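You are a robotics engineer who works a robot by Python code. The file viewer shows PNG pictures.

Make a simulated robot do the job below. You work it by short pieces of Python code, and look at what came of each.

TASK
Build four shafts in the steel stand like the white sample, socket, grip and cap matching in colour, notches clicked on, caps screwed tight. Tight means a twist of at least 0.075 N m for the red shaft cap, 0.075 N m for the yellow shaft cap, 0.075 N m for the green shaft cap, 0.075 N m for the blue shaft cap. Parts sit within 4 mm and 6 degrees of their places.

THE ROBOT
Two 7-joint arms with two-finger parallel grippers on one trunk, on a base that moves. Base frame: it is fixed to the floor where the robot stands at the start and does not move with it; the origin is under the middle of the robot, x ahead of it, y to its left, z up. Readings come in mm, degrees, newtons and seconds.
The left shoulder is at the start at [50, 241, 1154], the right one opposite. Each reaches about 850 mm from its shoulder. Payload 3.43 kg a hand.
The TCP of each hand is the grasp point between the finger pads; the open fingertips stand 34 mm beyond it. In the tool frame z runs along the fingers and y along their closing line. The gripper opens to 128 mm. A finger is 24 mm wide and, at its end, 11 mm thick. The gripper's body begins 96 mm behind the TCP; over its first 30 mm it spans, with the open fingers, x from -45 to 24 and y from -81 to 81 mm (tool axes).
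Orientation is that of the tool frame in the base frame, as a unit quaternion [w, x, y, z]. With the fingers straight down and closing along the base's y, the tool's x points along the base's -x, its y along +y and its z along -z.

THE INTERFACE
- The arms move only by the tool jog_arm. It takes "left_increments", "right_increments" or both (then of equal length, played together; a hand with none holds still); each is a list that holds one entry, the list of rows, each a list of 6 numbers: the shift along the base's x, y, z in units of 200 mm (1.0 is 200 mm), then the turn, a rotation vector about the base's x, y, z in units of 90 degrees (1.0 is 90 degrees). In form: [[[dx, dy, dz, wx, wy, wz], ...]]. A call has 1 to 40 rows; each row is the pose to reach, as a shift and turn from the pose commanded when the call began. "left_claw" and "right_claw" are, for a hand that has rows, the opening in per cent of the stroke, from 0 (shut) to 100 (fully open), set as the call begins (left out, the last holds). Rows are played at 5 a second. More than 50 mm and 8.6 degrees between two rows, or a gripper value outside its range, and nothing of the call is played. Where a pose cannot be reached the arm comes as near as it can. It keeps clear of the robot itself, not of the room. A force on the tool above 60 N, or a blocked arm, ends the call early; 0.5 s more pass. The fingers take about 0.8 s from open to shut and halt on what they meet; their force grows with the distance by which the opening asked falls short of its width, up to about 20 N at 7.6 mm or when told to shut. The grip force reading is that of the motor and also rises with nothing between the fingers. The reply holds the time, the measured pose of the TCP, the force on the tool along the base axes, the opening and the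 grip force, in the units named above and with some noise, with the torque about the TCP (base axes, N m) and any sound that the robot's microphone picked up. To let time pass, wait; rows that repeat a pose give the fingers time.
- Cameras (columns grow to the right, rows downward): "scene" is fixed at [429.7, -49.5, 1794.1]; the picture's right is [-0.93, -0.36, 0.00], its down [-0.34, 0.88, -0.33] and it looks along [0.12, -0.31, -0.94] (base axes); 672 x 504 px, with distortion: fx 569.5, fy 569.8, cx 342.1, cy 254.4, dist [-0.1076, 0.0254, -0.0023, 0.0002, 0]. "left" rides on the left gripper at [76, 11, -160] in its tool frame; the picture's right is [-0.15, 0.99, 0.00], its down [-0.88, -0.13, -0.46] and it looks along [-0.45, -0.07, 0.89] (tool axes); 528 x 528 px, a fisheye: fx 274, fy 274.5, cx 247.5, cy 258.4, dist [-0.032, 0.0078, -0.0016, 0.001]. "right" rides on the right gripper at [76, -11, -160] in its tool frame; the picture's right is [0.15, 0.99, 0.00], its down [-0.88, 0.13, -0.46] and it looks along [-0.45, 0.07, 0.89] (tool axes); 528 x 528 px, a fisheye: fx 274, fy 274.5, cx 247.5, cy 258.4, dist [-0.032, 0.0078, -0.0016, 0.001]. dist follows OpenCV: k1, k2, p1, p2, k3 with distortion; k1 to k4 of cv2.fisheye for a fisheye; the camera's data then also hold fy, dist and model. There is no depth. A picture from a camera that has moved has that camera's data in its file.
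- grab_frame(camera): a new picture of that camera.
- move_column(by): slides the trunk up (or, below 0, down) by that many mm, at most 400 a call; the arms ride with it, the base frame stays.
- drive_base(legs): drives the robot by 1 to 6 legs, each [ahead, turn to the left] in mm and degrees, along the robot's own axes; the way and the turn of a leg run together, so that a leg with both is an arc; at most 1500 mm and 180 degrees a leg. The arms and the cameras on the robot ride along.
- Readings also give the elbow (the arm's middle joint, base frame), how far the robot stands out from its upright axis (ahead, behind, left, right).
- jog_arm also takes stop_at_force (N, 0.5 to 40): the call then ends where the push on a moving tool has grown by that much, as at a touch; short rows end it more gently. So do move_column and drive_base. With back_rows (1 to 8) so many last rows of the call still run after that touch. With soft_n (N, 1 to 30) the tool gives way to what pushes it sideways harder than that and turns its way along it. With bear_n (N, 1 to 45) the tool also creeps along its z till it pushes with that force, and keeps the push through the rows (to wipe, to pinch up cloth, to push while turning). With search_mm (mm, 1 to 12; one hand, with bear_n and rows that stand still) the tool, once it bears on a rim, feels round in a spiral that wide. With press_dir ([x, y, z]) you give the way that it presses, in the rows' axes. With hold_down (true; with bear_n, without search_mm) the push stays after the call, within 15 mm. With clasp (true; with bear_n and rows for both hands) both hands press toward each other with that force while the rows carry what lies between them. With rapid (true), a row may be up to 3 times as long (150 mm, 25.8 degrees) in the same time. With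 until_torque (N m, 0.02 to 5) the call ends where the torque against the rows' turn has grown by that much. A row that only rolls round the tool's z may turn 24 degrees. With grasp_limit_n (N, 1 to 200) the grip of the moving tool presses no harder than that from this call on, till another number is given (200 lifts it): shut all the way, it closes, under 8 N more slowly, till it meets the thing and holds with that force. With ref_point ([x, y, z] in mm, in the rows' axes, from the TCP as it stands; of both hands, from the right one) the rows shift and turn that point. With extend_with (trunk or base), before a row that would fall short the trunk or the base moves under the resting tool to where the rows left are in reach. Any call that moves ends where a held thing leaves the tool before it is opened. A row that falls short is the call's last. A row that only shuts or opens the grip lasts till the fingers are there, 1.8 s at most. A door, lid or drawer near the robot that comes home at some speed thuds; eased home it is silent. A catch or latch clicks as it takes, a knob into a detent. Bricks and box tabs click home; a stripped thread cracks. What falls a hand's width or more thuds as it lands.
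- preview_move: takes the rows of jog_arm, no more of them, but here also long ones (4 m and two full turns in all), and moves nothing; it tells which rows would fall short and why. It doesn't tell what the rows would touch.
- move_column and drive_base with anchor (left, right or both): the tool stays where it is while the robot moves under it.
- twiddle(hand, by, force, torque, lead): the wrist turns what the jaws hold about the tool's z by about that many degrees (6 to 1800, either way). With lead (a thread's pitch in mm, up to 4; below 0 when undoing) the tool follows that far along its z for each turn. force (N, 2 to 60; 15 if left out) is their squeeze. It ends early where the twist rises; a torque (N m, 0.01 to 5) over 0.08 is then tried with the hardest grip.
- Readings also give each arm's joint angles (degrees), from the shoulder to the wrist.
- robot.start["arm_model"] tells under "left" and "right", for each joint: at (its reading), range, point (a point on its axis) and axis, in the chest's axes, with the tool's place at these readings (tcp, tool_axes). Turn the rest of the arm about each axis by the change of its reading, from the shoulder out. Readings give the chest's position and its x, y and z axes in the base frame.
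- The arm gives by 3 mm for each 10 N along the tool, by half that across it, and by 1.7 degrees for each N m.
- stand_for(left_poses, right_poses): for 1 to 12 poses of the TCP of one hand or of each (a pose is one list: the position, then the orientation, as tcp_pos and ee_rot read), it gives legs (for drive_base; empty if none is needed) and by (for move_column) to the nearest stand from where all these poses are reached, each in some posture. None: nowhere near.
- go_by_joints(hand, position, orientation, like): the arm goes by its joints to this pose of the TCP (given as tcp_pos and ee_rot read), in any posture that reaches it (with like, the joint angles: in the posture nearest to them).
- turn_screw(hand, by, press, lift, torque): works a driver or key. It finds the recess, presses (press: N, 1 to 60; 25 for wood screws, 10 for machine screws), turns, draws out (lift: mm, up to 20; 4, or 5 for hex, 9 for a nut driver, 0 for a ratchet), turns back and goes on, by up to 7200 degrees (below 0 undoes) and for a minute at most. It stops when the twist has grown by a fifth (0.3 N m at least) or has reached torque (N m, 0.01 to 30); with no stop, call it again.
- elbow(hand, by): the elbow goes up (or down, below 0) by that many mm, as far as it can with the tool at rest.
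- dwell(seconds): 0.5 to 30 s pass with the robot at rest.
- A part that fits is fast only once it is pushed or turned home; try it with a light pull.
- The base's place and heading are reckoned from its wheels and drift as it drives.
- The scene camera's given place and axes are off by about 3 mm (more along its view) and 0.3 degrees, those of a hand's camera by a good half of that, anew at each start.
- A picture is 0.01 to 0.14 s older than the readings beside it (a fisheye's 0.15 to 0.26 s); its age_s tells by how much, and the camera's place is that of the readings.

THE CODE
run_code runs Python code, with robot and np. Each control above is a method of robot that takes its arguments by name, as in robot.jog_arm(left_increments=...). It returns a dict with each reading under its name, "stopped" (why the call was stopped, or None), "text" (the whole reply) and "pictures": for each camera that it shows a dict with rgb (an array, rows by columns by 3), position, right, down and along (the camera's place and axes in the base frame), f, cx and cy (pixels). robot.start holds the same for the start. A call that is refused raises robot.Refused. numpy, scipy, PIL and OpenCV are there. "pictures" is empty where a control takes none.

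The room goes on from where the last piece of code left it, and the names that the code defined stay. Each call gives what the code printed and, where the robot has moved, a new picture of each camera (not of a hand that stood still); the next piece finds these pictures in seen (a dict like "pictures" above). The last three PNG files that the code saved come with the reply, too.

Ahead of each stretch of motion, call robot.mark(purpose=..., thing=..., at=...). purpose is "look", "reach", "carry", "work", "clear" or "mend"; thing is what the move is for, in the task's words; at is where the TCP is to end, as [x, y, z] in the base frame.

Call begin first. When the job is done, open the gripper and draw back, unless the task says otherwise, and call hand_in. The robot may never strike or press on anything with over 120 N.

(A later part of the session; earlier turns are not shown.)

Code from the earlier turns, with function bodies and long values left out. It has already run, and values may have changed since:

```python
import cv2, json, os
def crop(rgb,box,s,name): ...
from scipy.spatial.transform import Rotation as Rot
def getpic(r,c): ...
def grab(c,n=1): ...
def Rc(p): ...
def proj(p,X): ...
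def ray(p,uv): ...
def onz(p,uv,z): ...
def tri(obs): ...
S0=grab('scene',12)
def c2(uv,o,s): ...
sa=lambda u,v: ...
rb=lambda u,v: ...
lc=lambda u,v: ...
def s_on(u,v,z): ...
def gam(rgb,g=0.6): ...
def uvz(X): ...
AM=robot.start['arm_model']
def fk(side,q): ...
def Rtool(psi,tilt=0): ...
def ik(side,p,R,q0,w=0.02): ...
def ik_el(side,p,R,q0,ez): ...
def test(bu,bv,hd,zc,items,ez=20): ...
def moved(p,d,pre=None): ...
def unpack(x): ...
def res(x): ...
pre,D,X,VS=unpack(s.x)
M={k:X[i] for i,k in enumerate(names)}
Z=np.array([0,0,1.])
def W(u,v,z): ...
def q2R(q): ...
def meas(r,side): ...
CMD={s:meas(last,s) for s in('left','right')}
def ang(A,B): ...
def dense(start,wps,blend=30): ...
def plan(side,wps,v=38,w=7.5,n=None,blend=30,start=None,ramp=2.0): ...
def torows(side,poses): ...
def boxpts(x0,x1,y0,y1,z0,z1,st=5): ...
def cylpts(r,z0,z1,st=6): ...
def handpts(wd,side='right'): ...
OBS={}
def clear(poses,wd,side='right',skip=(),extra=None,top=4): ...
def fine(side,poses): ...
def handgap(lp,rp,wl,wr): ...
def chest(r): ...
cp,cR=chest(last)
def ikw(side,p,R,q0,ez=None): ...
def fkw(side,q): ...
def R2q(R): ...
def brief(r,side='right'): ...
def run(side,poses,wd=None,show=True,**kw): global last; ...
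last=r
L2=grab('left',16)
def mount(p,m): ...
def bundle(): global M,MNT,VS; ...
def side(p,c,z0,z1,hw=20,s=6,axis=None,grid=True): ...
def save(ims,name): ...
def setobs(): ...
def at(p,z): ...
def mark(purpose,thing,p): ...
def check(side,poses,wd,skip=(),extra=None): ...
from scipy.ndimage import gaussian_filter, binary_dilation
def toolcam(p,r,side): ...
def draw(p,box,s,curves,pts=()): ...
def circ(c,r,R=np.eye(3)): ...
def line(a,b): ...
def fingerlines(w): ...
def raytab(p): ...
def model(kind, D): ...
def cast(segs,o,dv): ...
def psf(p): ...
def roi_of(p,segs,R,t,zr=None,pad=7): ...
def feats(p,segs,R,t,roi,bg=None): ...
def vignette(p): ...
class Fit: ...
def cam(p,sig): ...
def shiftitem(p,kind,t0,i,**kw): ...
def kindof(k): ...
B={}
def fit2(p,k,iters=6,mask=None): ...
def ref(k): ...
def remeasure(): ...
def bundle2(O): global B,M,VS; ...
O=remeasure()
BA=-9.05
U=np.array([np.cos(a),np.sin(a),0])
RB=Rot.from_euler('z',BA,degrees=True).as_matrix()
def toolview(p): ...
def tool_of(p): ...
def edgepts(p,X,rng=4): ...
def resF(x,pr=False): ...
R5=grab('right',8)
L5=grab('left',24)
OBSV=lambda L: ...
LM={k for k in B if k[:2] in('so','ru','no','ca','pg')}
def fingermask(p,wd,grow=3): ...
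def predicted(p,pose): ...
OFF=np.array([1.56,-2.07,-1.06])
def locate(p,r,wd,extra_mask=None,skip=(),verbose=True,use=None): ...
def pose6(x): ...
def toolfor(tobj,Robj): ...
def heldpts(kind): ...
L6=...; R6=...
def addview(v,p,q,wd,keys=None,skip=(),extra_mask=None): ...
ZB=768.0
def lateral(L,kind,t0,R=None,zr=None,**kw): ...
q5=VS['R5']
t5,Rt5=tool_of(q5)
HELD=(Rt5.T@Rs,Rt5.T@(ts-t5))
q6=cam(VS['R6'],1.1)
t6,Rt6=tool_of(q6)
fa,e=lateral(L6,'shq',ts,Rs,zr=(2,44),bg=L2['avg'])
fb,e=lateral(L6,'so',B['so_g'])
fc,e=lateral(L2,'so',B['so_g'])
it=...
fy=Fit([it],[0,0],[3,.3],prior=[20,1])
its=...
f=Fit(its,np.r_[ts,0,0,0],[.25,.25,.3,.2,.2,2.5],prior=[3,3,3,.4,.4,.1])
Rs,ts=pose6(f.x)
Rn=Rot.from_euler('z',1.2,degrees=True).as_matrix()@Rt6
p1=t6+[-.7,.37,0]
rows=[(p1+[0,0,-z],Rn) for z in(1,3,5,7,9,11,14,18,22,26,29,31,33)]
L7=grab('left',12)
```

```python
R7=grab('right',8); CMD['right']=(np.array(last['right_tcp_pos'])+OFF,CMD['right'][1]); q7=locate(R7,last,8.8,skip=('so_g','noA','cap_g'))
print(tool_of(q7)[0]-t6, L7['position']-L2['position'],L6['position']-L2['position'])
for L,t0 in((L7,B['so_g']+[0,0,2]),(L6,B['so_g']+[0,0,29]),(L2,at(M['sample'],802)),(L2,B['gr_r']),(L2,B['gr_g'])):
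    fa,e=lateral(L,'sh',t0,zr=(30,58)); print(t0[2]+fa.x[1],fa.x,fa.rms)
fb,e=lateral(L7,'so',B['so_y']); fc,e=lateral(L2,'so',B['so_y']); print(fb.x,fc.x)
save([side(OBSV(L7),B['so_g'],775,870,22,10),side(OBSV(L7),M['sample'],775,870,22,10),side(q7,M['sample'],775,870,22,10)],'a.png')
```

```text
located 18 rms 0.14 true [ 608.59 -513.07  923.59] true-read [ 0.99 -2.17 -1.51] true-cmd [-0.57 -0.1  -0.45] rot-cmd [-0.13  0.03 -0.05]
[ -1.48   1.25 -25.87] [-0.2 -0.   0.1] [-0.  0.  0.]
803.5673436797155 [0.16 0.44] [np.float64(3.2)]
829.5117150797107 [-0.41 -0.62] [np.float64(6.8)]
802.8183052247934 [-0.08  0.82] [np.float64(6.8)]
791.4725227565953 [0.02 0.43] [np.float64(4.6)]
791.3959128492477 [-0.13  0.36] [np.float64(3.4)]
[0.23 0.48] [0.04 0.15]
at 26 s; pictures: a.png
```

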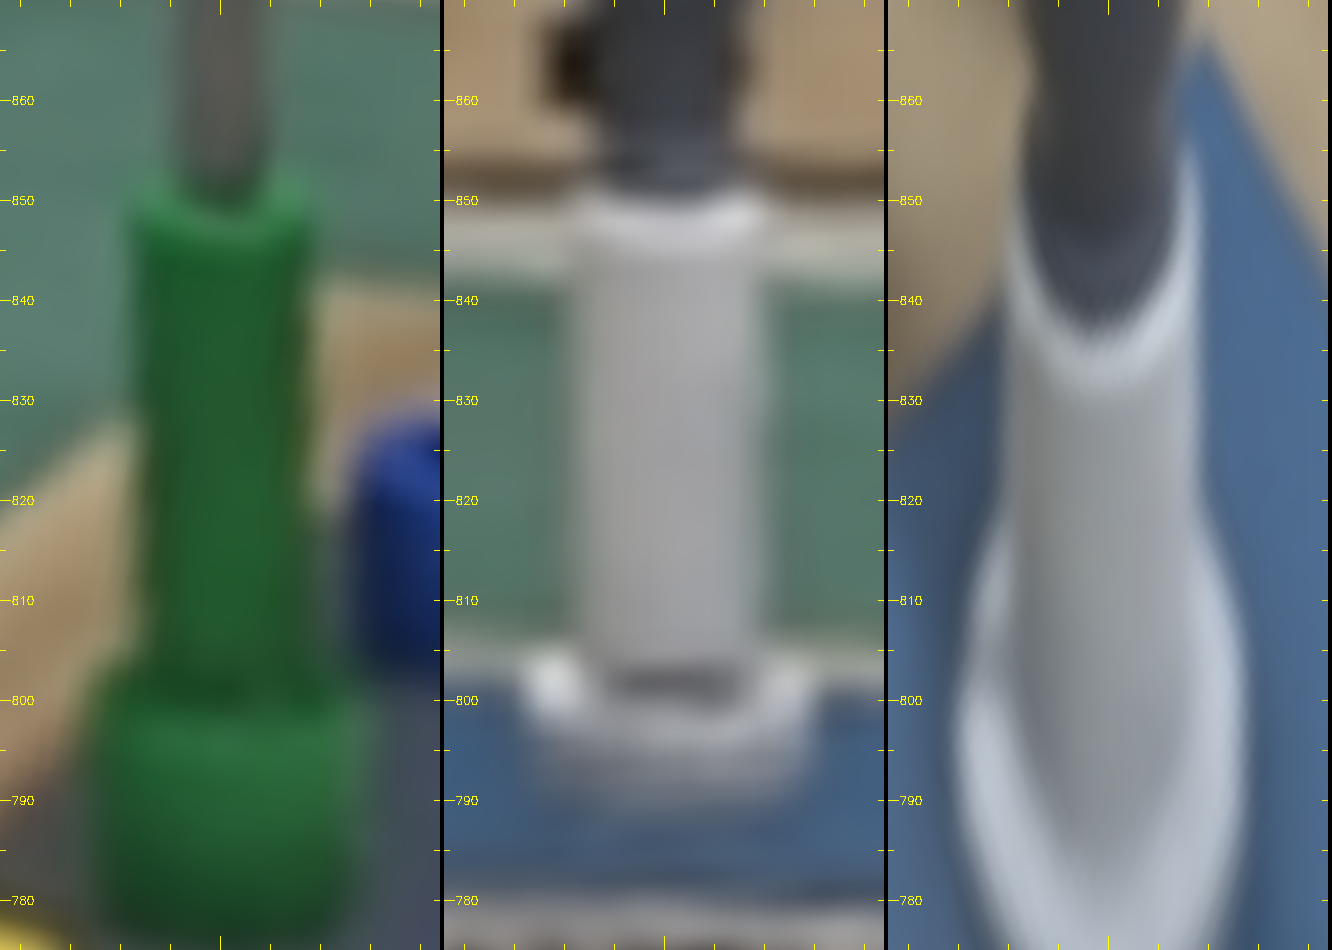

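```python
CMD['right']=tool_of(q7)
OBS['sh_g']=[(B['so_g'][:2],4.6,983.5),(B['so_g'][:2],9.2,850)]
g=at(B['ru0'],850); Rg=Rtool(BA); p0=CMD['right'][0]
ps=[CMD['right']]+plan('right',[(p0-55*U+[0,0,4],Rg,25),(at(g,905),Rg,25),(g,Rg)],v=28)
if check('right',ps,38,skip=()):
    mark('reach','runner for the green shaft',g); r=run('right',ps,wd=38)
    R8=grab('right',8); L8=grab('left',16); q8=locate(R8,last,38,skip=('so_g','ru0','cap_g'))
    crop(R8['rgb'],(180,150,330,330),6,'b.png')
```

```text
10 rows [(('ru0', 'finger'), (6.1, 24)), (('ru1', 'finger'), (9.7, 29)), (('sh_g', 'finger'), (13.1, 0)), (('sh_g', 'body'), (36.1, 2))]
every row is in reach
t 29.0 stopped None | pos [ 495.1 -460.5  851.9] -cmd [0.22 2.46 1.9 ] rot err [ 0.11 -0.01  0.22] | F [-0.1, 0.0, -0.1] T [-0.02, -0.01, 0.0] w 37.7 g 0.1
   q [73.8, 58.8, -94.1, 111.1, -104.6, 76.3, -117.7] elbow [306.0, -680.2, 1163.9] chest [93.3, -184.0, 1213.8]
   > right joints allow a turn about the tool's z of: [290.0, -50.0]
located 13 rms 0.23 true [ 497.48 -462.75  852.87] true-read [ 2.38 -2.25  0.97] true-cmd [2.6  0.21 2.87] rot-cmd [0.04 0.06 0.27]
at 29 s; pictures: scene, right, b.png
```

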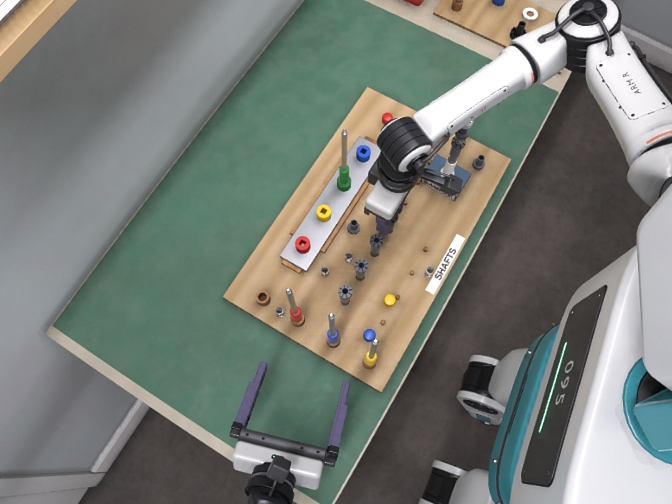

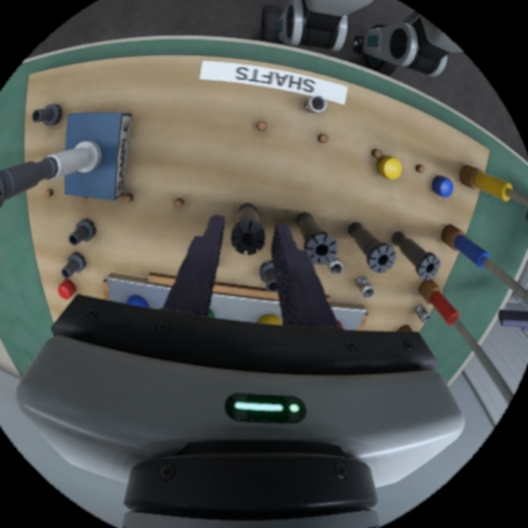

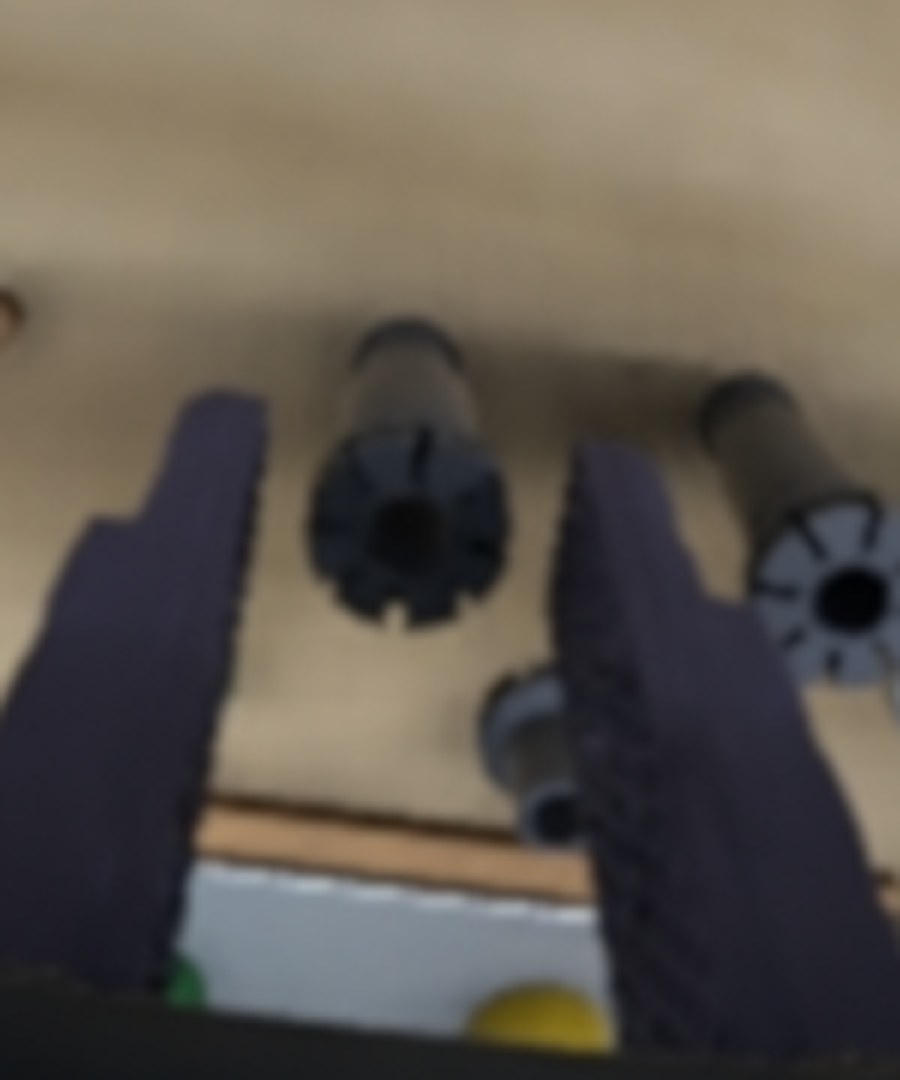

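```python
r=robot.dwell(seconds=0.5); last=r; brief(r)
R9=grab('right',8); L9=grab('left',16); q9=locate(R9,last,38,skip=('so_g','ru0','cap_g'))
print(tool_of(q9)[0]-tool_of(q8)[0])
def fitpart(q,kind,t0,wd,zr=None,mask=None,tilt=False,R0=None,show=None):
    mk=fingermask(q,wd,1) if mask is None else mask; R0=RB if R0 is None else R0
    pose=lambda x:((Rot.from_rotvec(np.radians([x[2],x[3],0])).as_matrix()@R0) if tilt else R0,t0+[x[0],x[1],0])
    f=Fit([dict(p=q,kind=kind,pose=pose,zr=zr,mask=mk)],[0]*(4 if tilt else 2),[.2,.2,.25,.25][:4 if tilt else 2],prior=[4,4,1.5,1.5][:4 if tilt else 2]); f.solve(9)
    if show: save(f.pics(6),show)
    return pose(f.x),f
(Rp,tp),f=fitpart(q9,'ru',at(B['ru0'],B['ru0'][2]),38,tilt=True,show='a.png'); print(f.x,f.sd,f.rms)
t,R=tool_of(q9); print('crown in tool',R.T@(tp+68*Rp[:,2]-t))
```

```text
t 29.5 stopped None | pos [ 495.1 -460.5  852. ] -cmd [0.22 2.46 2.  ] rot err [ 0.11 -0.12  0.22] | F [-0.2, 0.8, 0.9] T [0.01, -0.01, 0.01] w 37.7 g 0.0
   q [73.8, 58.8, -94.1, 111.2, -104.6, 76.3, -117.7] elbow [306.0, -680.2, 1163.9] chest [93.3, -184.0, 1213.8]
located 13 rms 0.22 true [ 497.48 -462.61  851.08] true-read [ 2.38 -2.11 -0.92] true-cmd [2.59 0.34 1.08] rot-cmd [ 0.05 -0.01  0.27]
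[-0.01  0.13 -1.79]
[ 0.59 -0.27 -0.07 -0.9 ] [0.21 0.16 0.15 0.19] [np.float64(4.1)]
crown in tool [ 2.97 -1.01 15.51]
at 29 s; pictures: scene, a.png
```

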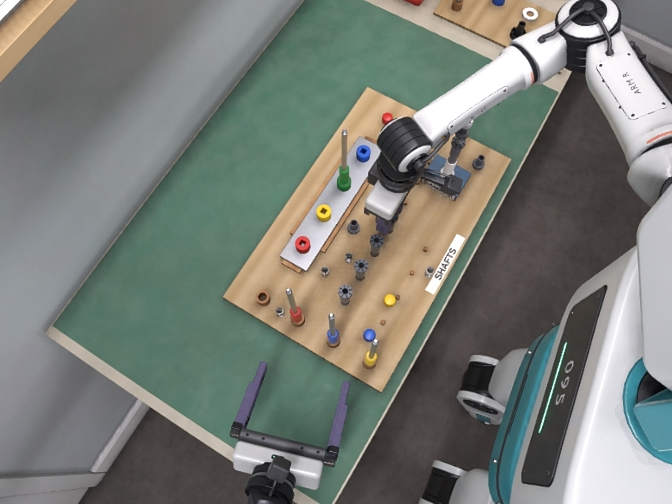

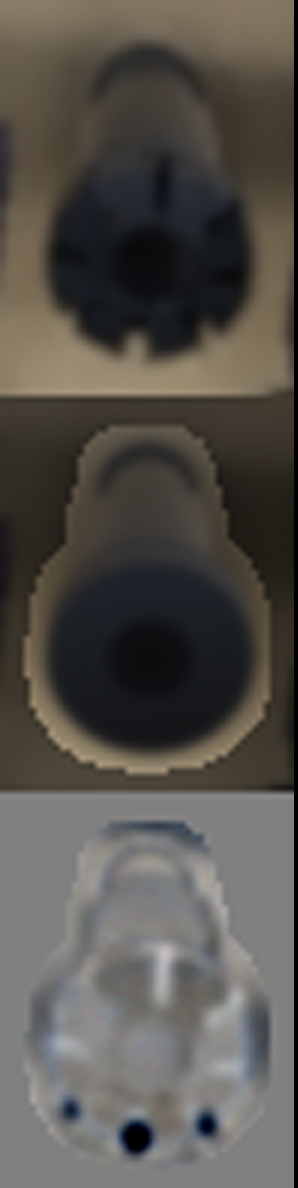

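```python
S9=grab('scene',8)
SCN=lambda S:dict(VS['S'],rgb=S['rgb'],avg=S['avg'],sig=.55)
def shaftfit(c,its,show=None):
    base=at(B['so_'+c],803.1)
    pose=lambda x:(Rot.from_rotvec(np.radians([x[2],x[3],0])).as_matrix()@RB,base+[x[0],x[1],0])
    for it in its: it.update(kind='sh',pose=pose)
    f=Fit(its,[0,0,0,0],[.3,.3,.12,.12],prior=[.3,.3,1.5,1.5]); f.solve(9); R,t=pose(f.x)
    print('shaft',c,f.x,f.sd,np.array(f.rms),'tip-socket',(t+179.6*R[:,2]-B['so_'+c]))
    if show: save(f.pics(5),show)
    return R,t
SH=shaftfit('g',[dict(p=OBSV(L9),zr=(10,185),bg=L2['avg']),dict(p=SCN(S9),zr=(10,185),bg=S0['avg'])],'a.png')
CMD['right']=tool_of(q9); t,R=CMD['right']
g=t+R@np.array([2.6,-.8,0]); Rg=Rtool(BA)
r=run('right',[(g,Rg)]*3,wd=0)
```

```text
shaft g [-0.61  0.11  0.02  0.17] [0.05 0.12 0.07 0.04] [3.  3.6] tip-socket [ -0.07   0.04 181.57]
t 30.1 stopped None | pos [ 492.8 -461.   852.8] -cmd [-1.99  2.01  1.72] rot err [ 0.11 -0.12 -0.24] | F [0.3, -0.7, 0.0] T [0.0, -0.02, 0.01] w 23.6 g 20.3
   q [73.7, 59.4, -94.1, 112.0, -104.8, 76.3, -116.9] elbow [304.6, -684.0, 1163.7] chest [93.3, -183.9, 1213.8]
   > right joints allow a turn about the tool's z of: [290.0, -50.0]
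at 30 s; pictures: scene, right, a.png
```

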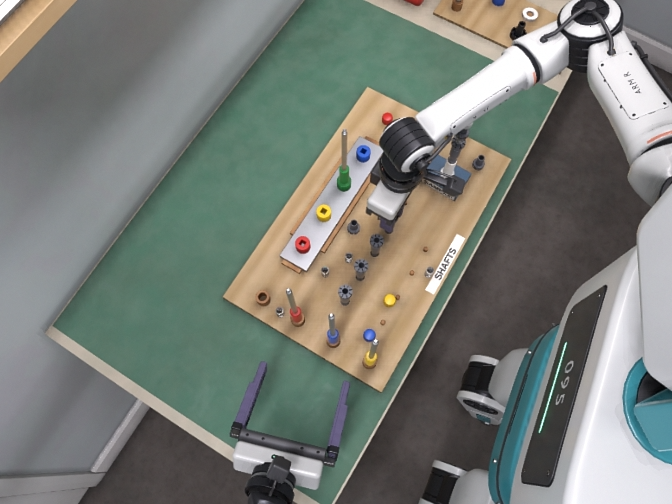

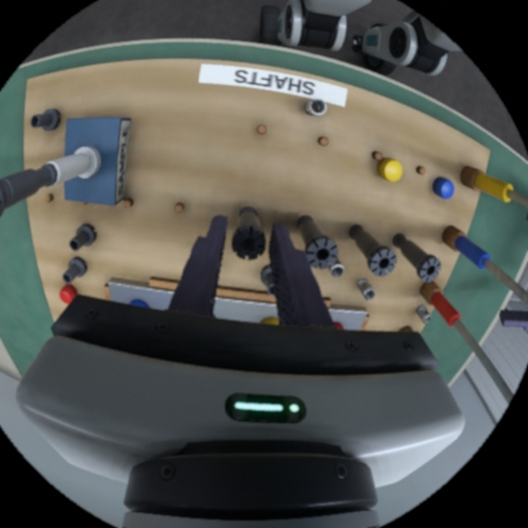

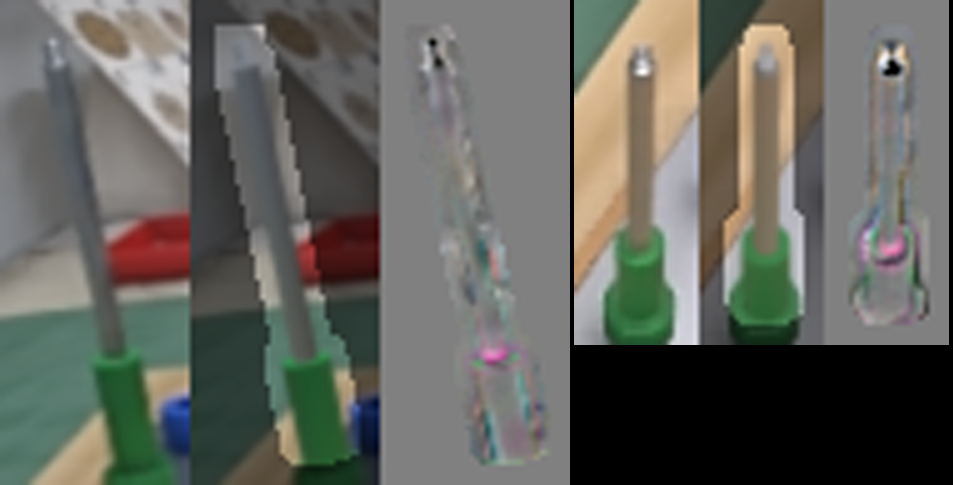

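```python
def plan(side,wps,v=38,w=7.5,n=None,blend=30,start=None,ramp=2.0,out=3.2):
    pts,key,sl=dense(start or CMD[side],wps,blend); rr=sl(key)
    dp=np.linalg.norm(np.diff(pts,axis=0),axis=1); da=np.degrees((rr[1:]*rr[:-1].inv()).magnitude())
    c=np.r_[0,np.cumsum(np.maximum(dp/v,da/w)+1e-9)]
    def prof(n):
        t=np.linspace(0,n,n*20+1); sp=np.minimum(np.minimum(1,t/ramp),np.minimum(1,(n-t)/out)**2); return np.r_[0,np.cumsum((sp[1:]+sp[:-1])/2)]/20
    if n is None:
        n=2
        while prof(n)[-1]<c[-1]: n+=1
    s=prof(n); si=(s/s[-1]*c[-1])[20::20]
    P=np.stack([np.interp(si,c,pts[:,j]) for j in range(3)],1); R=sl(np.interp(si,c,key)).as_matrix()
    return list(zip(P,R))
def setheld(tobj,Robj=None):
    global HELD
    t,R=CMD['right']; HELD=(R.T@(RB if Robj is None else Robj),R.T@(tobj-t))
OFF=np.array([1.6,-2.1,-1.0])
CMD['right']=(at(g,851.8),Rg); setheld(at(g,767.6)); OBS.pop('ru0'); LM.discard('ru0'); LM.discard('so_g')
TIP=SH[1]+179.6*SH[0][:,2]
tg,Rg=toolfor(TIP+[0,0,12],RB); p0=CMD['right'][0]
ps=plan('right',[(p0+[0,0,70],Rg,40),(tg-45*U+[0,0,18],Rg,35),(tg+[0,0,18],Rg,14),(tg,Rg)],v=38)
if check('right',ps,24,extra=heldpts('ru')):
    mark('carry','runner for the green shaft',at(tg,934)); r=run('right',ps)
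    R10=grab('right',8); L10=grab('left',24); q10=locate(R10,last,24,skip=('cap_g',))
    save([side(OBSV(L10),B['so_g'],930,1040,22,8)],'a.png'); crop(R10['rgb'],(210,150,290,280),8,'b.png')
```

```text
12 rows [(('sh_g', 'held'), (11.3, 35)), (('ru1', 'finger'), (17.3, 0)), (('ru1', 'held'), (30.4, 2)), (('cap_g', 'held'), (42.3, 0))]
every row is in reach
t 32.8 stopped None | pos [ 606.  -511.6 1078.5] -cmd [-2.12  2.38 -0.4 ] rot err [ 0.11 -0.12 -0.24] | F [1.0, -0.2, 0.3] T [-0.02, 0.02, -0.02] w 23.6 g 19.8
   q [97.7, 50.3, -83.1, 83.4, -86.4, 103.1, -137.7] elbow [348.5, -651.6, 1246.5] chest [93.3, -183.9, 1213.3]
   > right joints allow a turn about the tool's z of: [310.0, -30.0]
located 18 rms 0.70 true [ 606.89 -513.88 1078.65] true-read [ 0.89 -2.28  0.15] true-cmd [-1.24  0.1  -0.25] rot-cmd [ 0.07 -0.12 -0.25]
at 33 s; pictures: scene, right, a.png, b.png
```

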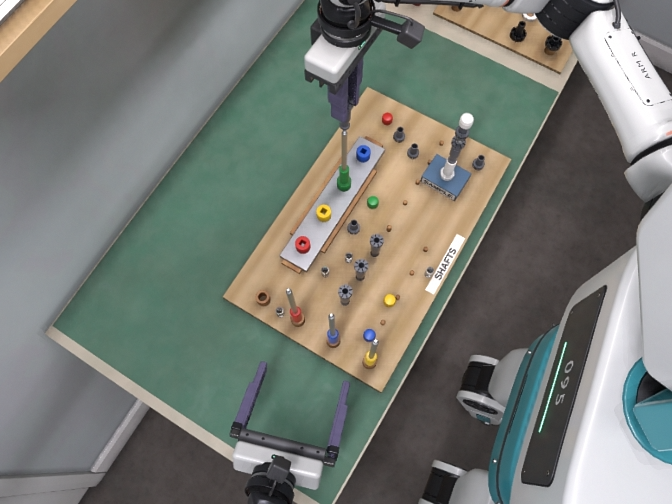

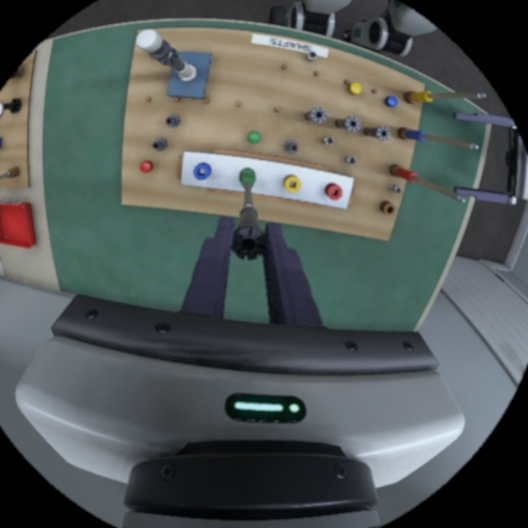

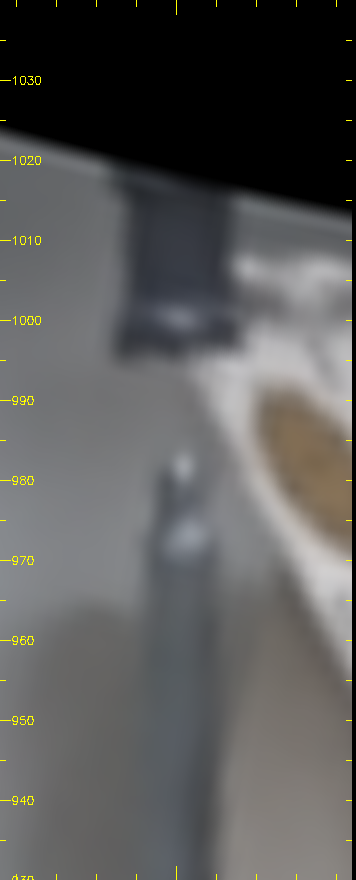

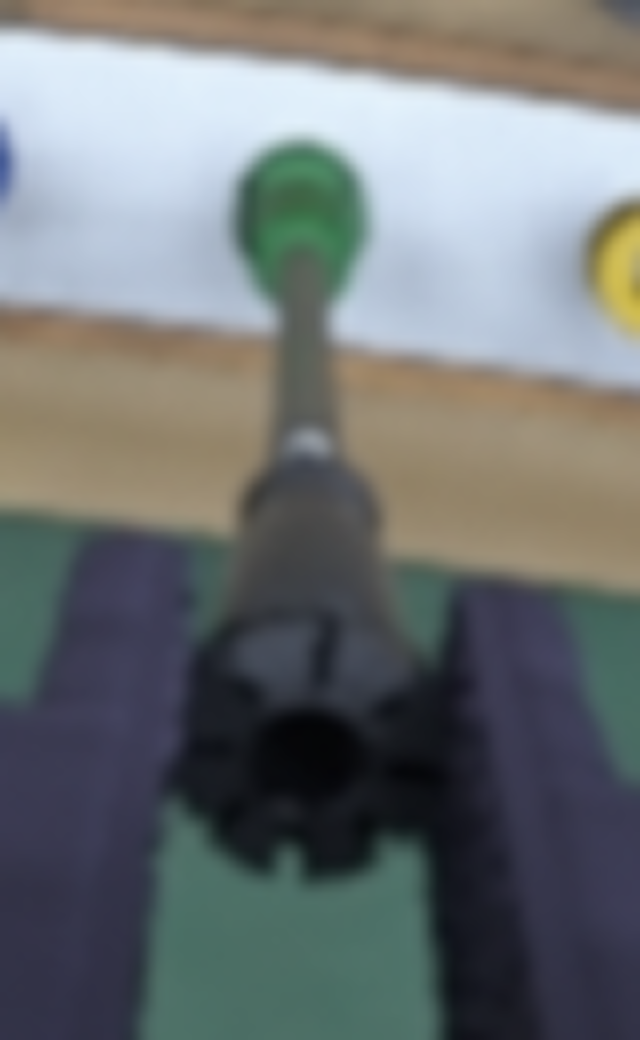

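```python
def rodmask(q,c,z0=760,z1=983,r=5.5):
    m=np.zeros((528,528),np.uint8); s=B['so_'+c]
    uv=proj(q,np.vstack([circ(at(s,z0),r),circ(at(s,z1),r)])); cv2.fillConvexPoly(m,cv2.convexHull(uv.astype(np.int32)),1); return m>0
def heldfit(kind,q,L,wd,c,Lbg,zrL=None,tiltprior=1.0,show='a.png',useL=True):
    t,R=tool_of(q); t0=t+R@HELD[1]; R0_=R@HELD[0]; h={'ru':68,'no':31,'sp':24,'cap':17}[kind]
    def pose(x):
        Rr=Rot.from_rotvec(np.radians([x[3],x[4],0])).as_matrix()@R0_; top=t0+h*R0_[:,2]+x[:3]; return Rr,top-h*Rr[:,2]
    its=[dict(p=q,kind=kind,pose=pose,mask=fingermask(q,wd-1,1)|rodmask(q,c,850,974,5))]
    if useL: its.append(dict(p=OBSV(L),kind=kind,pose=pose,bg=Lbg['avg'],zr=zrL,mask=LMASK(wd,(t,R))))
    f=Fit(its,np.zeros(5),[.2,.2,.3,.3,.3],prior=[2,1,.7,tiltprior,tiltprior]); f.solve(10); Rr,tb=pose(f.x)
    print(kind,f.x,f.sd,np.array(f.rms),'\n bottom-tip',tb-TIP,'tilt',Rr[:2,2]*57.3)
    if show: save(f.pics(7),show)
    return Rr,tb
def LMASK(wd,pose):
    m=np.zeros((528,528),np.uint8); t,R=pose
    for sg in(1,-1):
        P=np.array([[x,sg*(wd/2+y),z] for x in(-12,12) for z,th in((35,11),(-30,22)) for y in(0,th)])@R.T+t
        cv2.fillConvexPoly(m,cv2.convexHull(proj(VS['L2'],P).astype(np.int32)),1)
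    m=binary_dilation(m,iterations=2); m[:3]=True; return m|DARK
DARK=binary_dilation(gaussian_filter(L2['avg'].max(2),1)<16,iterations=4)&(np.hypot(*(np.mgrid[:528,:528]-np.array([258.4,247.5])[:,None,None]))>255)
Rr,tb=heldfit('ru',q10,L10,23.6,'g',L9,zrL=(0,25))
def rodcheck(q,c,zr=(60,160)):
    d=B['so_'+c]-q['position']; d[2]=0; d/=np.linalg.norm(d); e=np.cross(d,Z)
    f=Fit([dict(p=q,kind='sh',pose=lambda x:(SH[0],SH[1]+x[0]*e),zr=zr)],[0],[.2],prior=[3]); f.solve(6); print('rod seen off by',f.x[0]*e,np.array(f.rms)); return f.x[0]*e
dr=rodcheck(q10,'g')
```

```text
ru [-0.12 -0.01  1.3   0.28 -0.59] [0.12 0.09 0.18 0.19 0.17] [4.9 2.8] 
 bottom-tip [-0.47  0.52 13.06] tilt [-0.72 -0.35]
rod seen off by [-0.    0.25 -0.  ] [5.]
at 33 s; pictures: a.png
```

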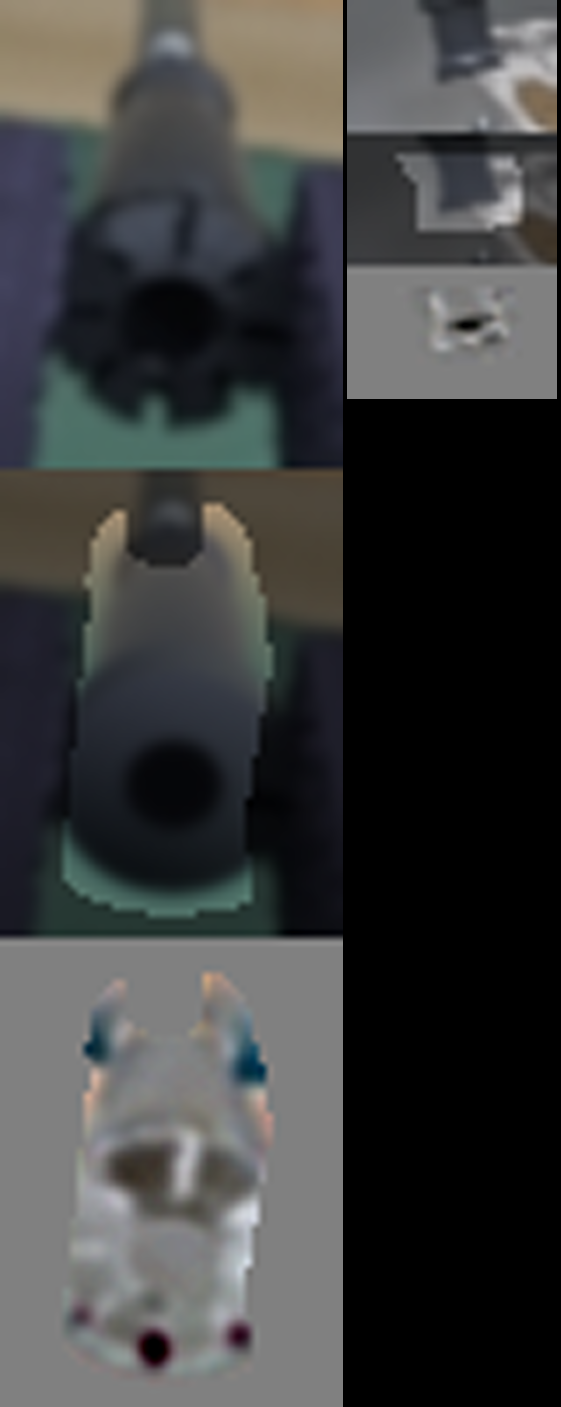

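```python
def rebase(q):
    t,R=tool_of(q); CMD['right']=(t,R); return t,R
def upright(Robj):
    ax=np.cross(Robj[:,2],Z); return Rot.from_rotvec(ax).as_matrix()@Robj
t,R=rebase(q10); setheld(tb,Rr)
zs=[991,987,983,979,975,971,967,962,950,935,920,905,890,875,862,856,852,849,847,845]
rows=[toolfor(at(TIP+dr,z),upright(Rr)) for z in zs]
r=run('right',rows,stop_at_force=4)
L11=grab('left',12); save([side(OBSV(L11),B['so_g'],790,1000,22,5),side(OBSV(L11),M['sample'],790,1000,22,5)],'a.png')
print('runner bottom z about',last['right_tcp_pos'][2]+OFF[2]-HELD[1][2])
```

```text
t 39.9 stopped stopped in row 19 (right hand): the force on the tool changed by as much as was asked; the commanded pose now lies on the row's line, as far along as the tool got | pos [ 607.8 -511.   935. ] -cmd [-0.59  2.64  7.11] rot err [0.12 0.23 0.13] | F [0.8, 1.2, 0.6] T [0.0, -0.01, -0.02] w 23.6 g 19.9
   q [83.5, 50.5, -88.6, 84.1, -93.5, 86.8, -137.9] elbow [348.6, -655.4, 1191.5] chest [94.2, -184.0, 1215.1]
   > right joints allow a turn about the tool's z of: [310.0, -30.0]
   > stopped in row 19 (right hand): the force on the tool changed by as much as was asked; the commanded pose now lies on the row's line, as far along as the tool got
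runner bottom z about 851.1078403580021
at 40 s; pictures: scene, right, a.png
```

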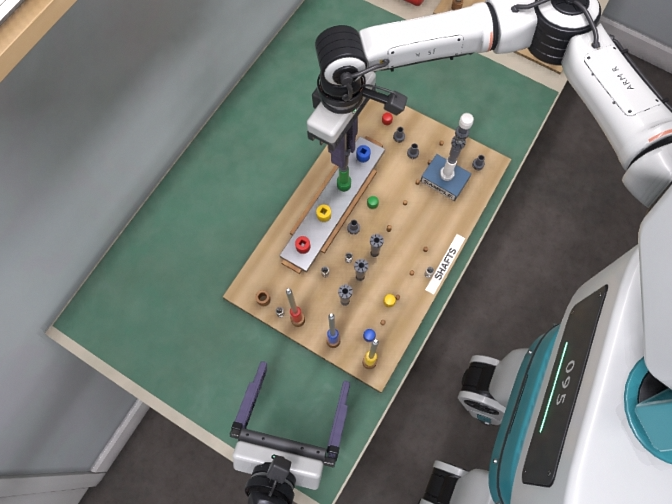

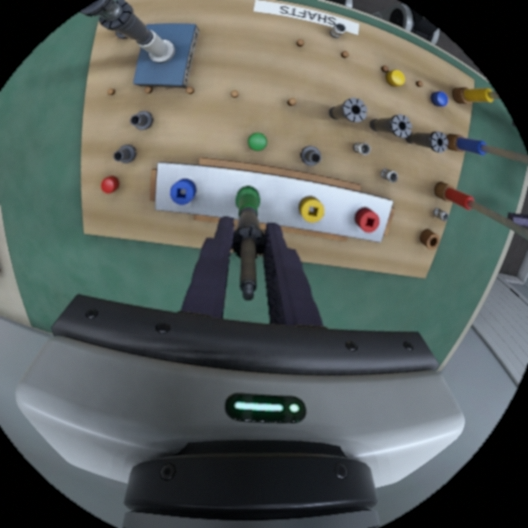

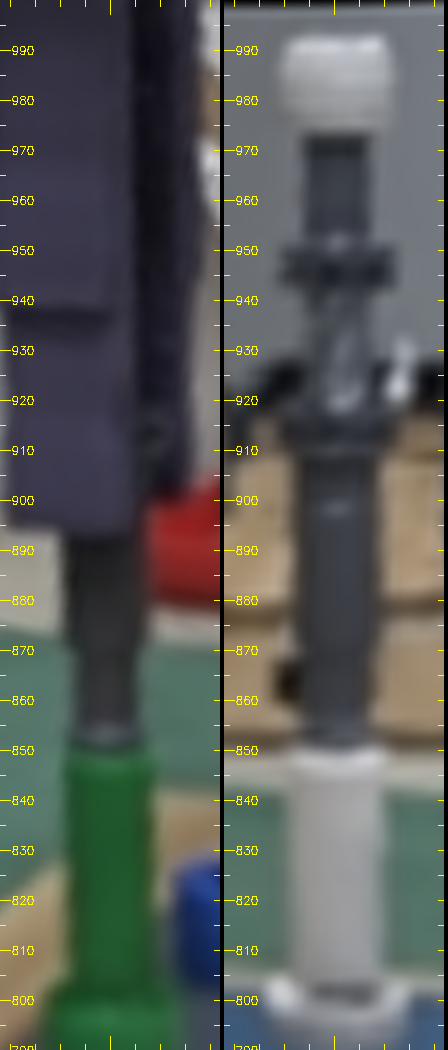

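```python
def fromreading():
    t,R=meas(last,'right'); CMD['right']=(t+OFF,R); return CMD['right']
p0,R0_=fromreading()
OBS['sh_g']=[(B['so_g'][:2],4.6,983.5),(B['so_g'][:2],12.3,918)]
g=at(B['spC'],808); Rg=Rtool(BA)
ps=[CMD['right']]+plan('right',[(p0-50*U+[0,0,2],Rg,25),(at(g,895),Rg,45),(g,Rg)],v=34)
if check('right',ps,34):
    mark('reach','spring for the green shaft',g); r=run('right',ps,wd=34)
    R12=grab('right',8); L12=grab('left',16); S12=grab('scene',6); q12=locate(R12,last,34,skip=('cap_g',))
    (Rp,tp),f=fitpart(q12,'sp',at(B['spC'],ZB),34,show='a.png'); print(f.x,f.sd,f.rms)
    t,R=tool_of(q12); print('in tool',R.T@(tp-t))
    crop(R12['rgb'],(200,170,300,280),8,'b.png')
```

```text
13 rows [(('sh_g', 'finger'), (3.7, 0)), (('spC', 'finger'), (9.4, 38)), (('spB', 'finger'), (13.3, 38)), (('sh_r', 'body'), (21.9, 29))]
every row is in reach
t 43.0 stopped None | pos [ 573.  -335.5  809.9] -cmd [-2.01 -0.16  1.9 ] rot err [ 0.1  -0.24 -0.24] | F [0.2, 0.0, 0.2] T [-0.02, -0.05, 0.0] w 34.5 g 0.0
   q [70.8, 30.4, -93.6, 86.4, -106.2, 75.9, -113.0] elbow [399.1, -566.6, 1122.4] chest [94.4, -184.0, 1215.2]
   > right joints allow a turn about the tool's z of: [320.0, -60.0]
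located 10 rms 0.21 true [ 572.63 -337.07  809.45] true-read [-0.37 -1.57 -0.45] true-cmd [-2.37 -1.73  1.45] rot-cmd [-0.08 -0.14 -0.27]
[-0.51 -0.25] [0.13 0.06] [np.float64(3.3)]
in tool [-1.49  1.8  41.45]
at 43 s; pictures: scene, right, a.png, b.png
```

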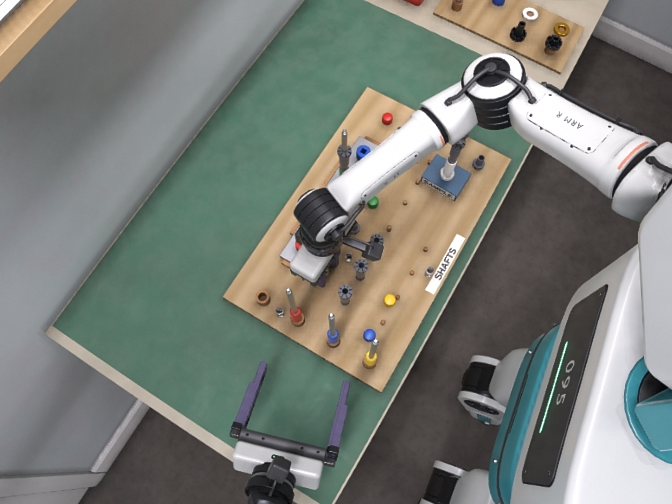

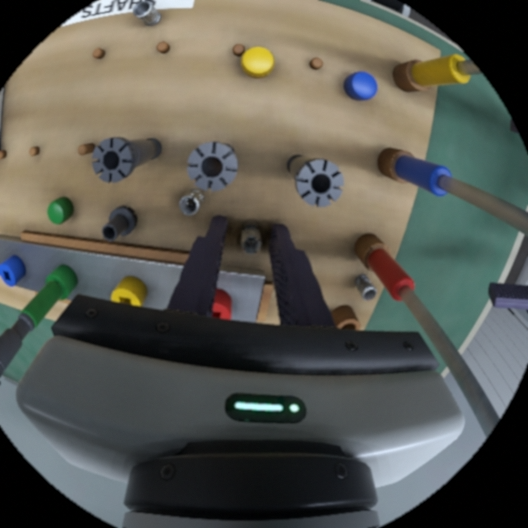

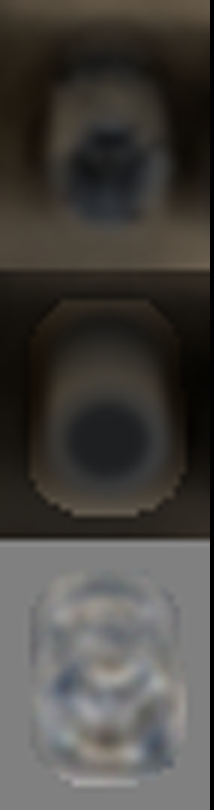

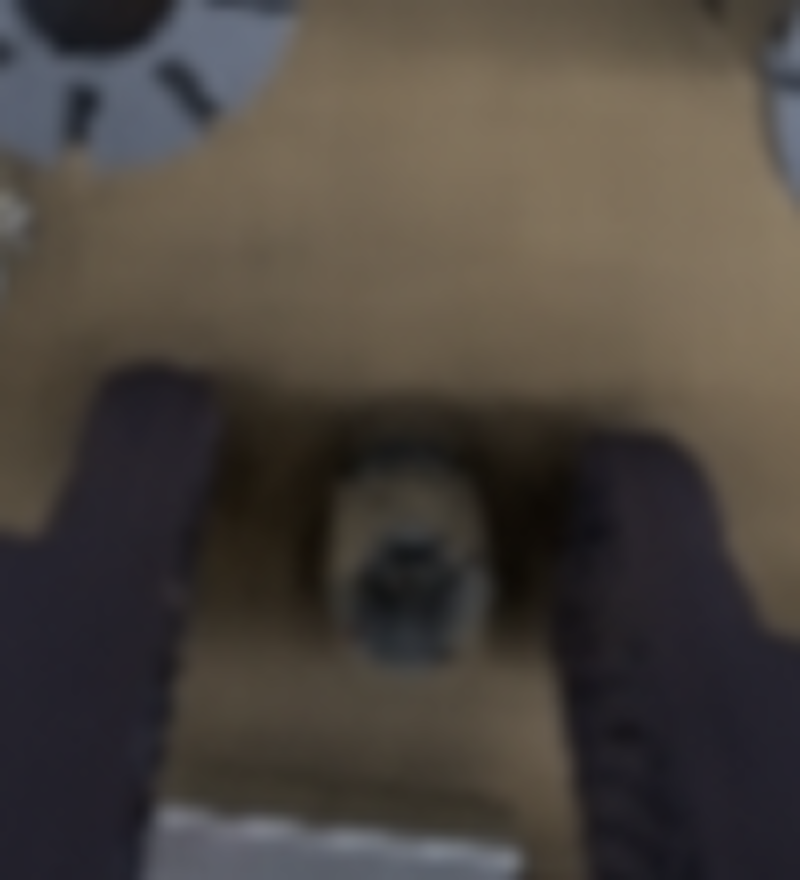

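```python
def armcheck(poses):
    global cp,cR
    cp,cR=chest(last); q=np.array(last['right_joint angles'],float); worst=(1e9,); lim=1e9; lo,hi=np.array(AM['right']['range']).T
    for i,(p,R) in enumerate(poses):
        q,e=ikw('right',p-OFF,R,q); pts=fkw('right',q)[2]; lim=min(lim,(q-lo).min(),(hi-q).min())
        X=np.vstack([line(pts[1],pts[3]),line(pts[3],pts[5])])
        for k,cs in OBS.items():
            c,r_,zt=cs[0]
            if zt<900: continue
            d=(np.hypot(np.maximum(0,np.hypot(X[:,0]-c[0],X[:,1]-c[1])-r_),np.maximum(0,X[:,2]-zt))-58).min()
            if d<worst[0]: worst=(round(d),k,i)
    print('arm',worst,'joint margin',round(lim),'end q',q.round(),'elbow',pts[3].round())
    return worst[0]>15
_check=check
def check(side,poses,wd,skip=(),extra=None):
    ok=_check(side,poses,wd,skip,extra); return armcheck(poses) and ok
def grip(q,tp,ask,Rg,z=None,n=4):
    t,R=rebase(q); zt=last['right_tcp_pos'][2]+OFF[2]; CMD['right']=(at(t,zt),R)
    g=at(tp,zt if z is None else z); r=run('right',[(g,Rg)]*n,wd=ask); return g
def carry(kind,name,wd,gap,endz,Robj=None,lift=70,via=None,v=38):
    tg,Rg=toolfor(TIP+[0,0,gap],RB if Robj is None else Robj); p0,R0_=CMD['right']; d=(p0-tg)*[1,1,0]; d/=np.linalg.norm(d)
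    wp=[(p0+[0,0,lift],R0_,40)]+(via or [])+[(tg+45*d+[0,0,18],Rg,35),(tg+[0,0,18],Rg,14),(tg,Rg)]
    ps=plan('right',wp,v=v)
    if check('right',ps,wd,extra=heldpts(kind)):
        mark('carry',name,at(tg,endz)); return run('right',ps)
g=grip(q12,tp,9,Rtool(BA),z=808)
setheld(at(tp,ZB)); OBS.pop('spC')
r=carry('sp','spring for the green shaft',14,10,957,lift=110)
R13=grab('right',8); L13=grab('left',24); q13=locate(R13,last,14,skip=('cap_g',))
save([side(OBSV(L13),B['so_g'],930,1040,22,8)],'b.png'); crop(R13['rgb'],(210,150,290,280),8,'c.png')
Rr,tb=heldfit('sp',q13,L13,13,'g',L12,zrL=(0,8)); dr=rodcheck(q13,'g',(125,160))
```

```text
t 43.9 stopped None | pos [ 572.9 -333.1  808.5] -cmd [-1.59  2.49  0.5 ] rot err [ 0.11 -0.12  0.33] | F [-0.4, -0.5, 0.3] T [-0.02, 0.0, 0.03] w 13.6 g 9.1
   q [70.8, 29.9, -93.7, 85.7, -106.1, 75.7, -113.7] elbow [401.2, -566.3, 1124.7] chest [94.3, -184.0, 1215.2]
   > right joints allow a turn about the tool's z of: [320.0, -60.0]
13 rows [(('sh_g', 'held'), (9.6, 38)), (('sh_g', 'finger'), (15.4, 38)), (('spB', 'finger'), (22.0, 0)), (('sh_r', 'body'), (22.2, 0))]
every row is in reach
arm (68, 'sh_r', 0) joint margin 14 end q [  92.   51.  -82.   85.  -90.   99. -138.] elbow [ 348. -658. 1224.]
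t 46.9 stopped None | pos [ 607.2 -513.1 1031.7] -cmd [-0.92  0.88 -1.  ] rot err [-0.01 -0.11  0.33] | F [-0.3, -0.4, -0.1] T [-0.03, 0.0, -0.01] w 13.6 g 12.2
   q [91.4, 51.1, -82.8, 84.9, -89.9, 98.3, -138.1] elbow [346.5, -660.1, 1224.3] chest [93.2, -185.7, 1214.7]
   > right joints allow a turn about the tool's z of: [310.0, -30.0]
located 18 rms 0.68 true [ 609.2  -514.1  1030.41] true-read [ 2.   -1.   -1.29] true-cmd [ 1.08 -0.12 -2.29] rot-cmd [-0.03 -0.2   0.29]
sp [ 0.17 -0.33 -0.04 -0.4   0.21] [0.34 0.26 0.66 0.93 0.92] [9.2 5.5] 
 bottom-tip [ 1.3  -0.64  7.67] tilt [0.02 0.43]
rod seen off by [-0.    0.27 -0.  ] [3.5]
at 47 s; pictures: scene, right, b.png, c.png, a.png
```

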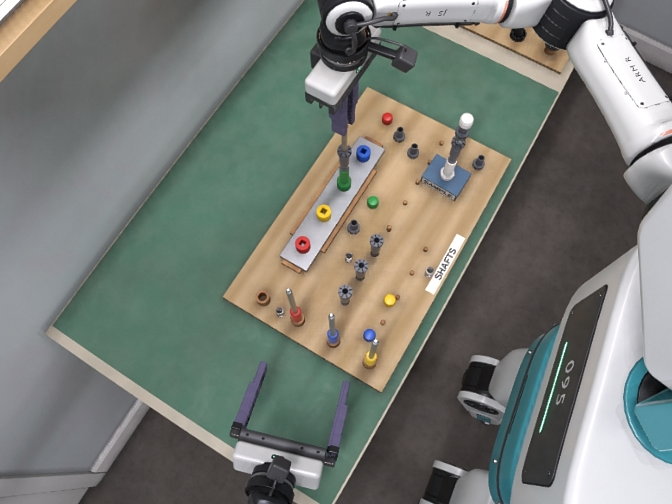

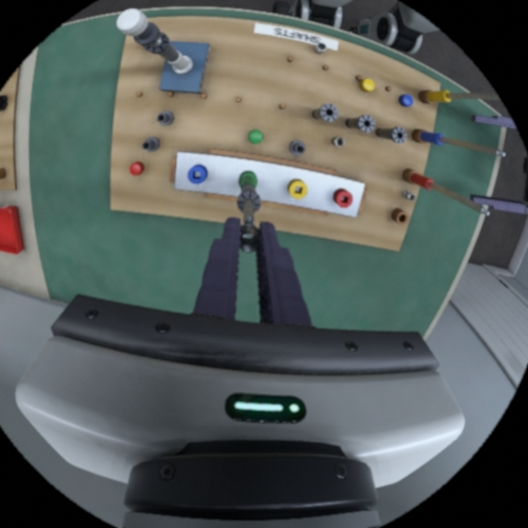

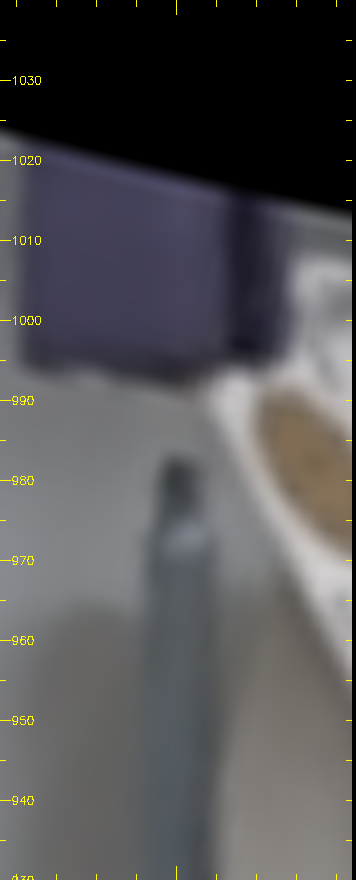

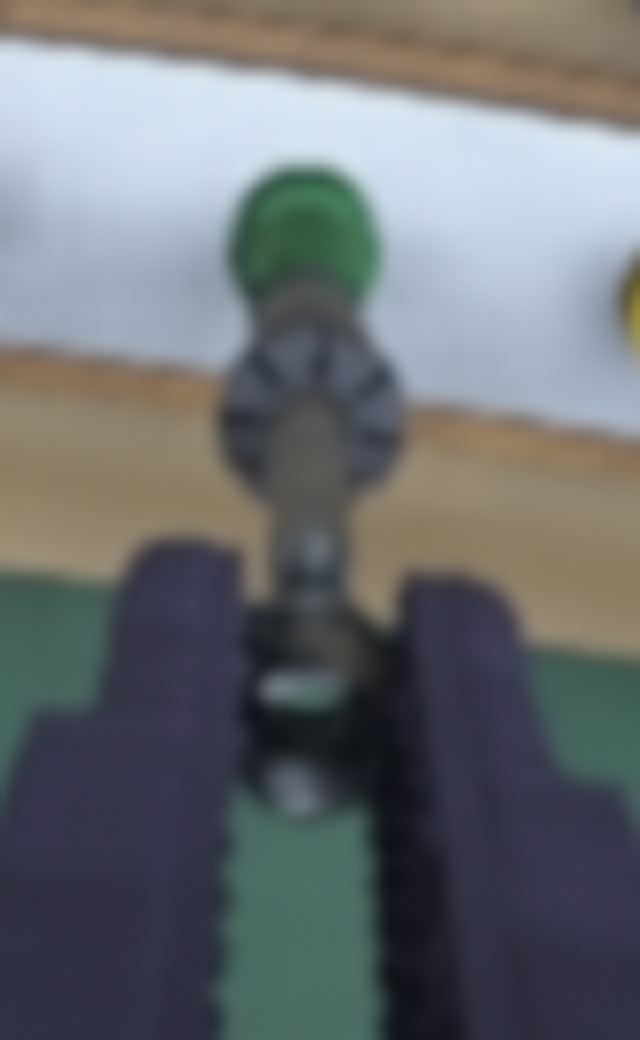

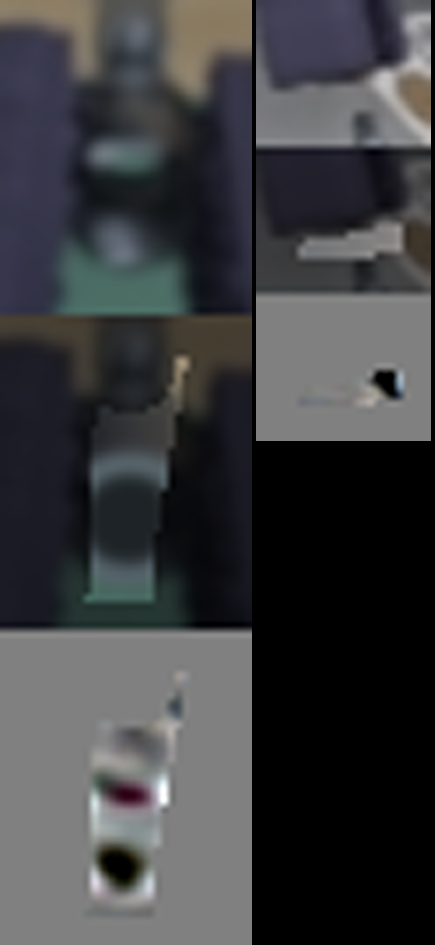

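```python
t,R=tool_of(q13); ts=t+R@HELD[1]; print(ts-TIP)
cv=[circ(ts,7),circ(ts+[0,0,24],7),circ(TIP,2.7),circ(TIP-[0,0,10.5],4.6),circ(at(TIP,917.3),12.2)]
fl=[c@R.T+t for c in fingerlines(13.6+1)]
u0=proj(VS['L2'],TIP)[0].astype(int)
save([draw(q13,(225,185,275,265),12,cv),draw(OBSV(L13),(u0[0]-22,max(0,u0[1]-25),u0[0]+22,u0[1]+25),16,cv+fl)],'a.png')
for k in sorted(LM):
    X=B[k]+ref(k); Xf,f=fit2(q13,k); print(k,(proj(q13,Xf+ref(k))-proj(q13,X))[0].round(1),np.array(f.rms),end='; ')
```

```text
[ 1.22 -0.15  7.71]
cap_b [-0.3  0.1] [5.3]; cap_g [-0.4 -0.1] [3.1]; cap_r [ 0.6 -0.2] [3.4]; cap_y [-0.  -0.2] [4.2]; noA [ 2.6 -3.1] [6.7]; noB [0.1 0.1] [2.9]; noC [-0.1  0.1] [2.2]; noD [-0.2  0.2] [2.6]; pg0 [0.2 0. ] [1.9]; pg2 [ 0.1 -0.1] [1.9]; pg3 [ 0.2 -0.1] [2.]; pg4 [-0.2 -0.2] [2.]; pg7 [-0.1  0.3] [2.2]; ru1 [-0.2 -0. ] [4.7]; ru2 [-0.  0.] [5.2]; ru3 [ 0.1 -0.1] [4.5]; so_b [ 0. -0.] [4.6]; so_r [-0.1 -0. ] [4.7]; so_y [-0.   0.1] [5.2];
at 47 s; pictures: a.png
```

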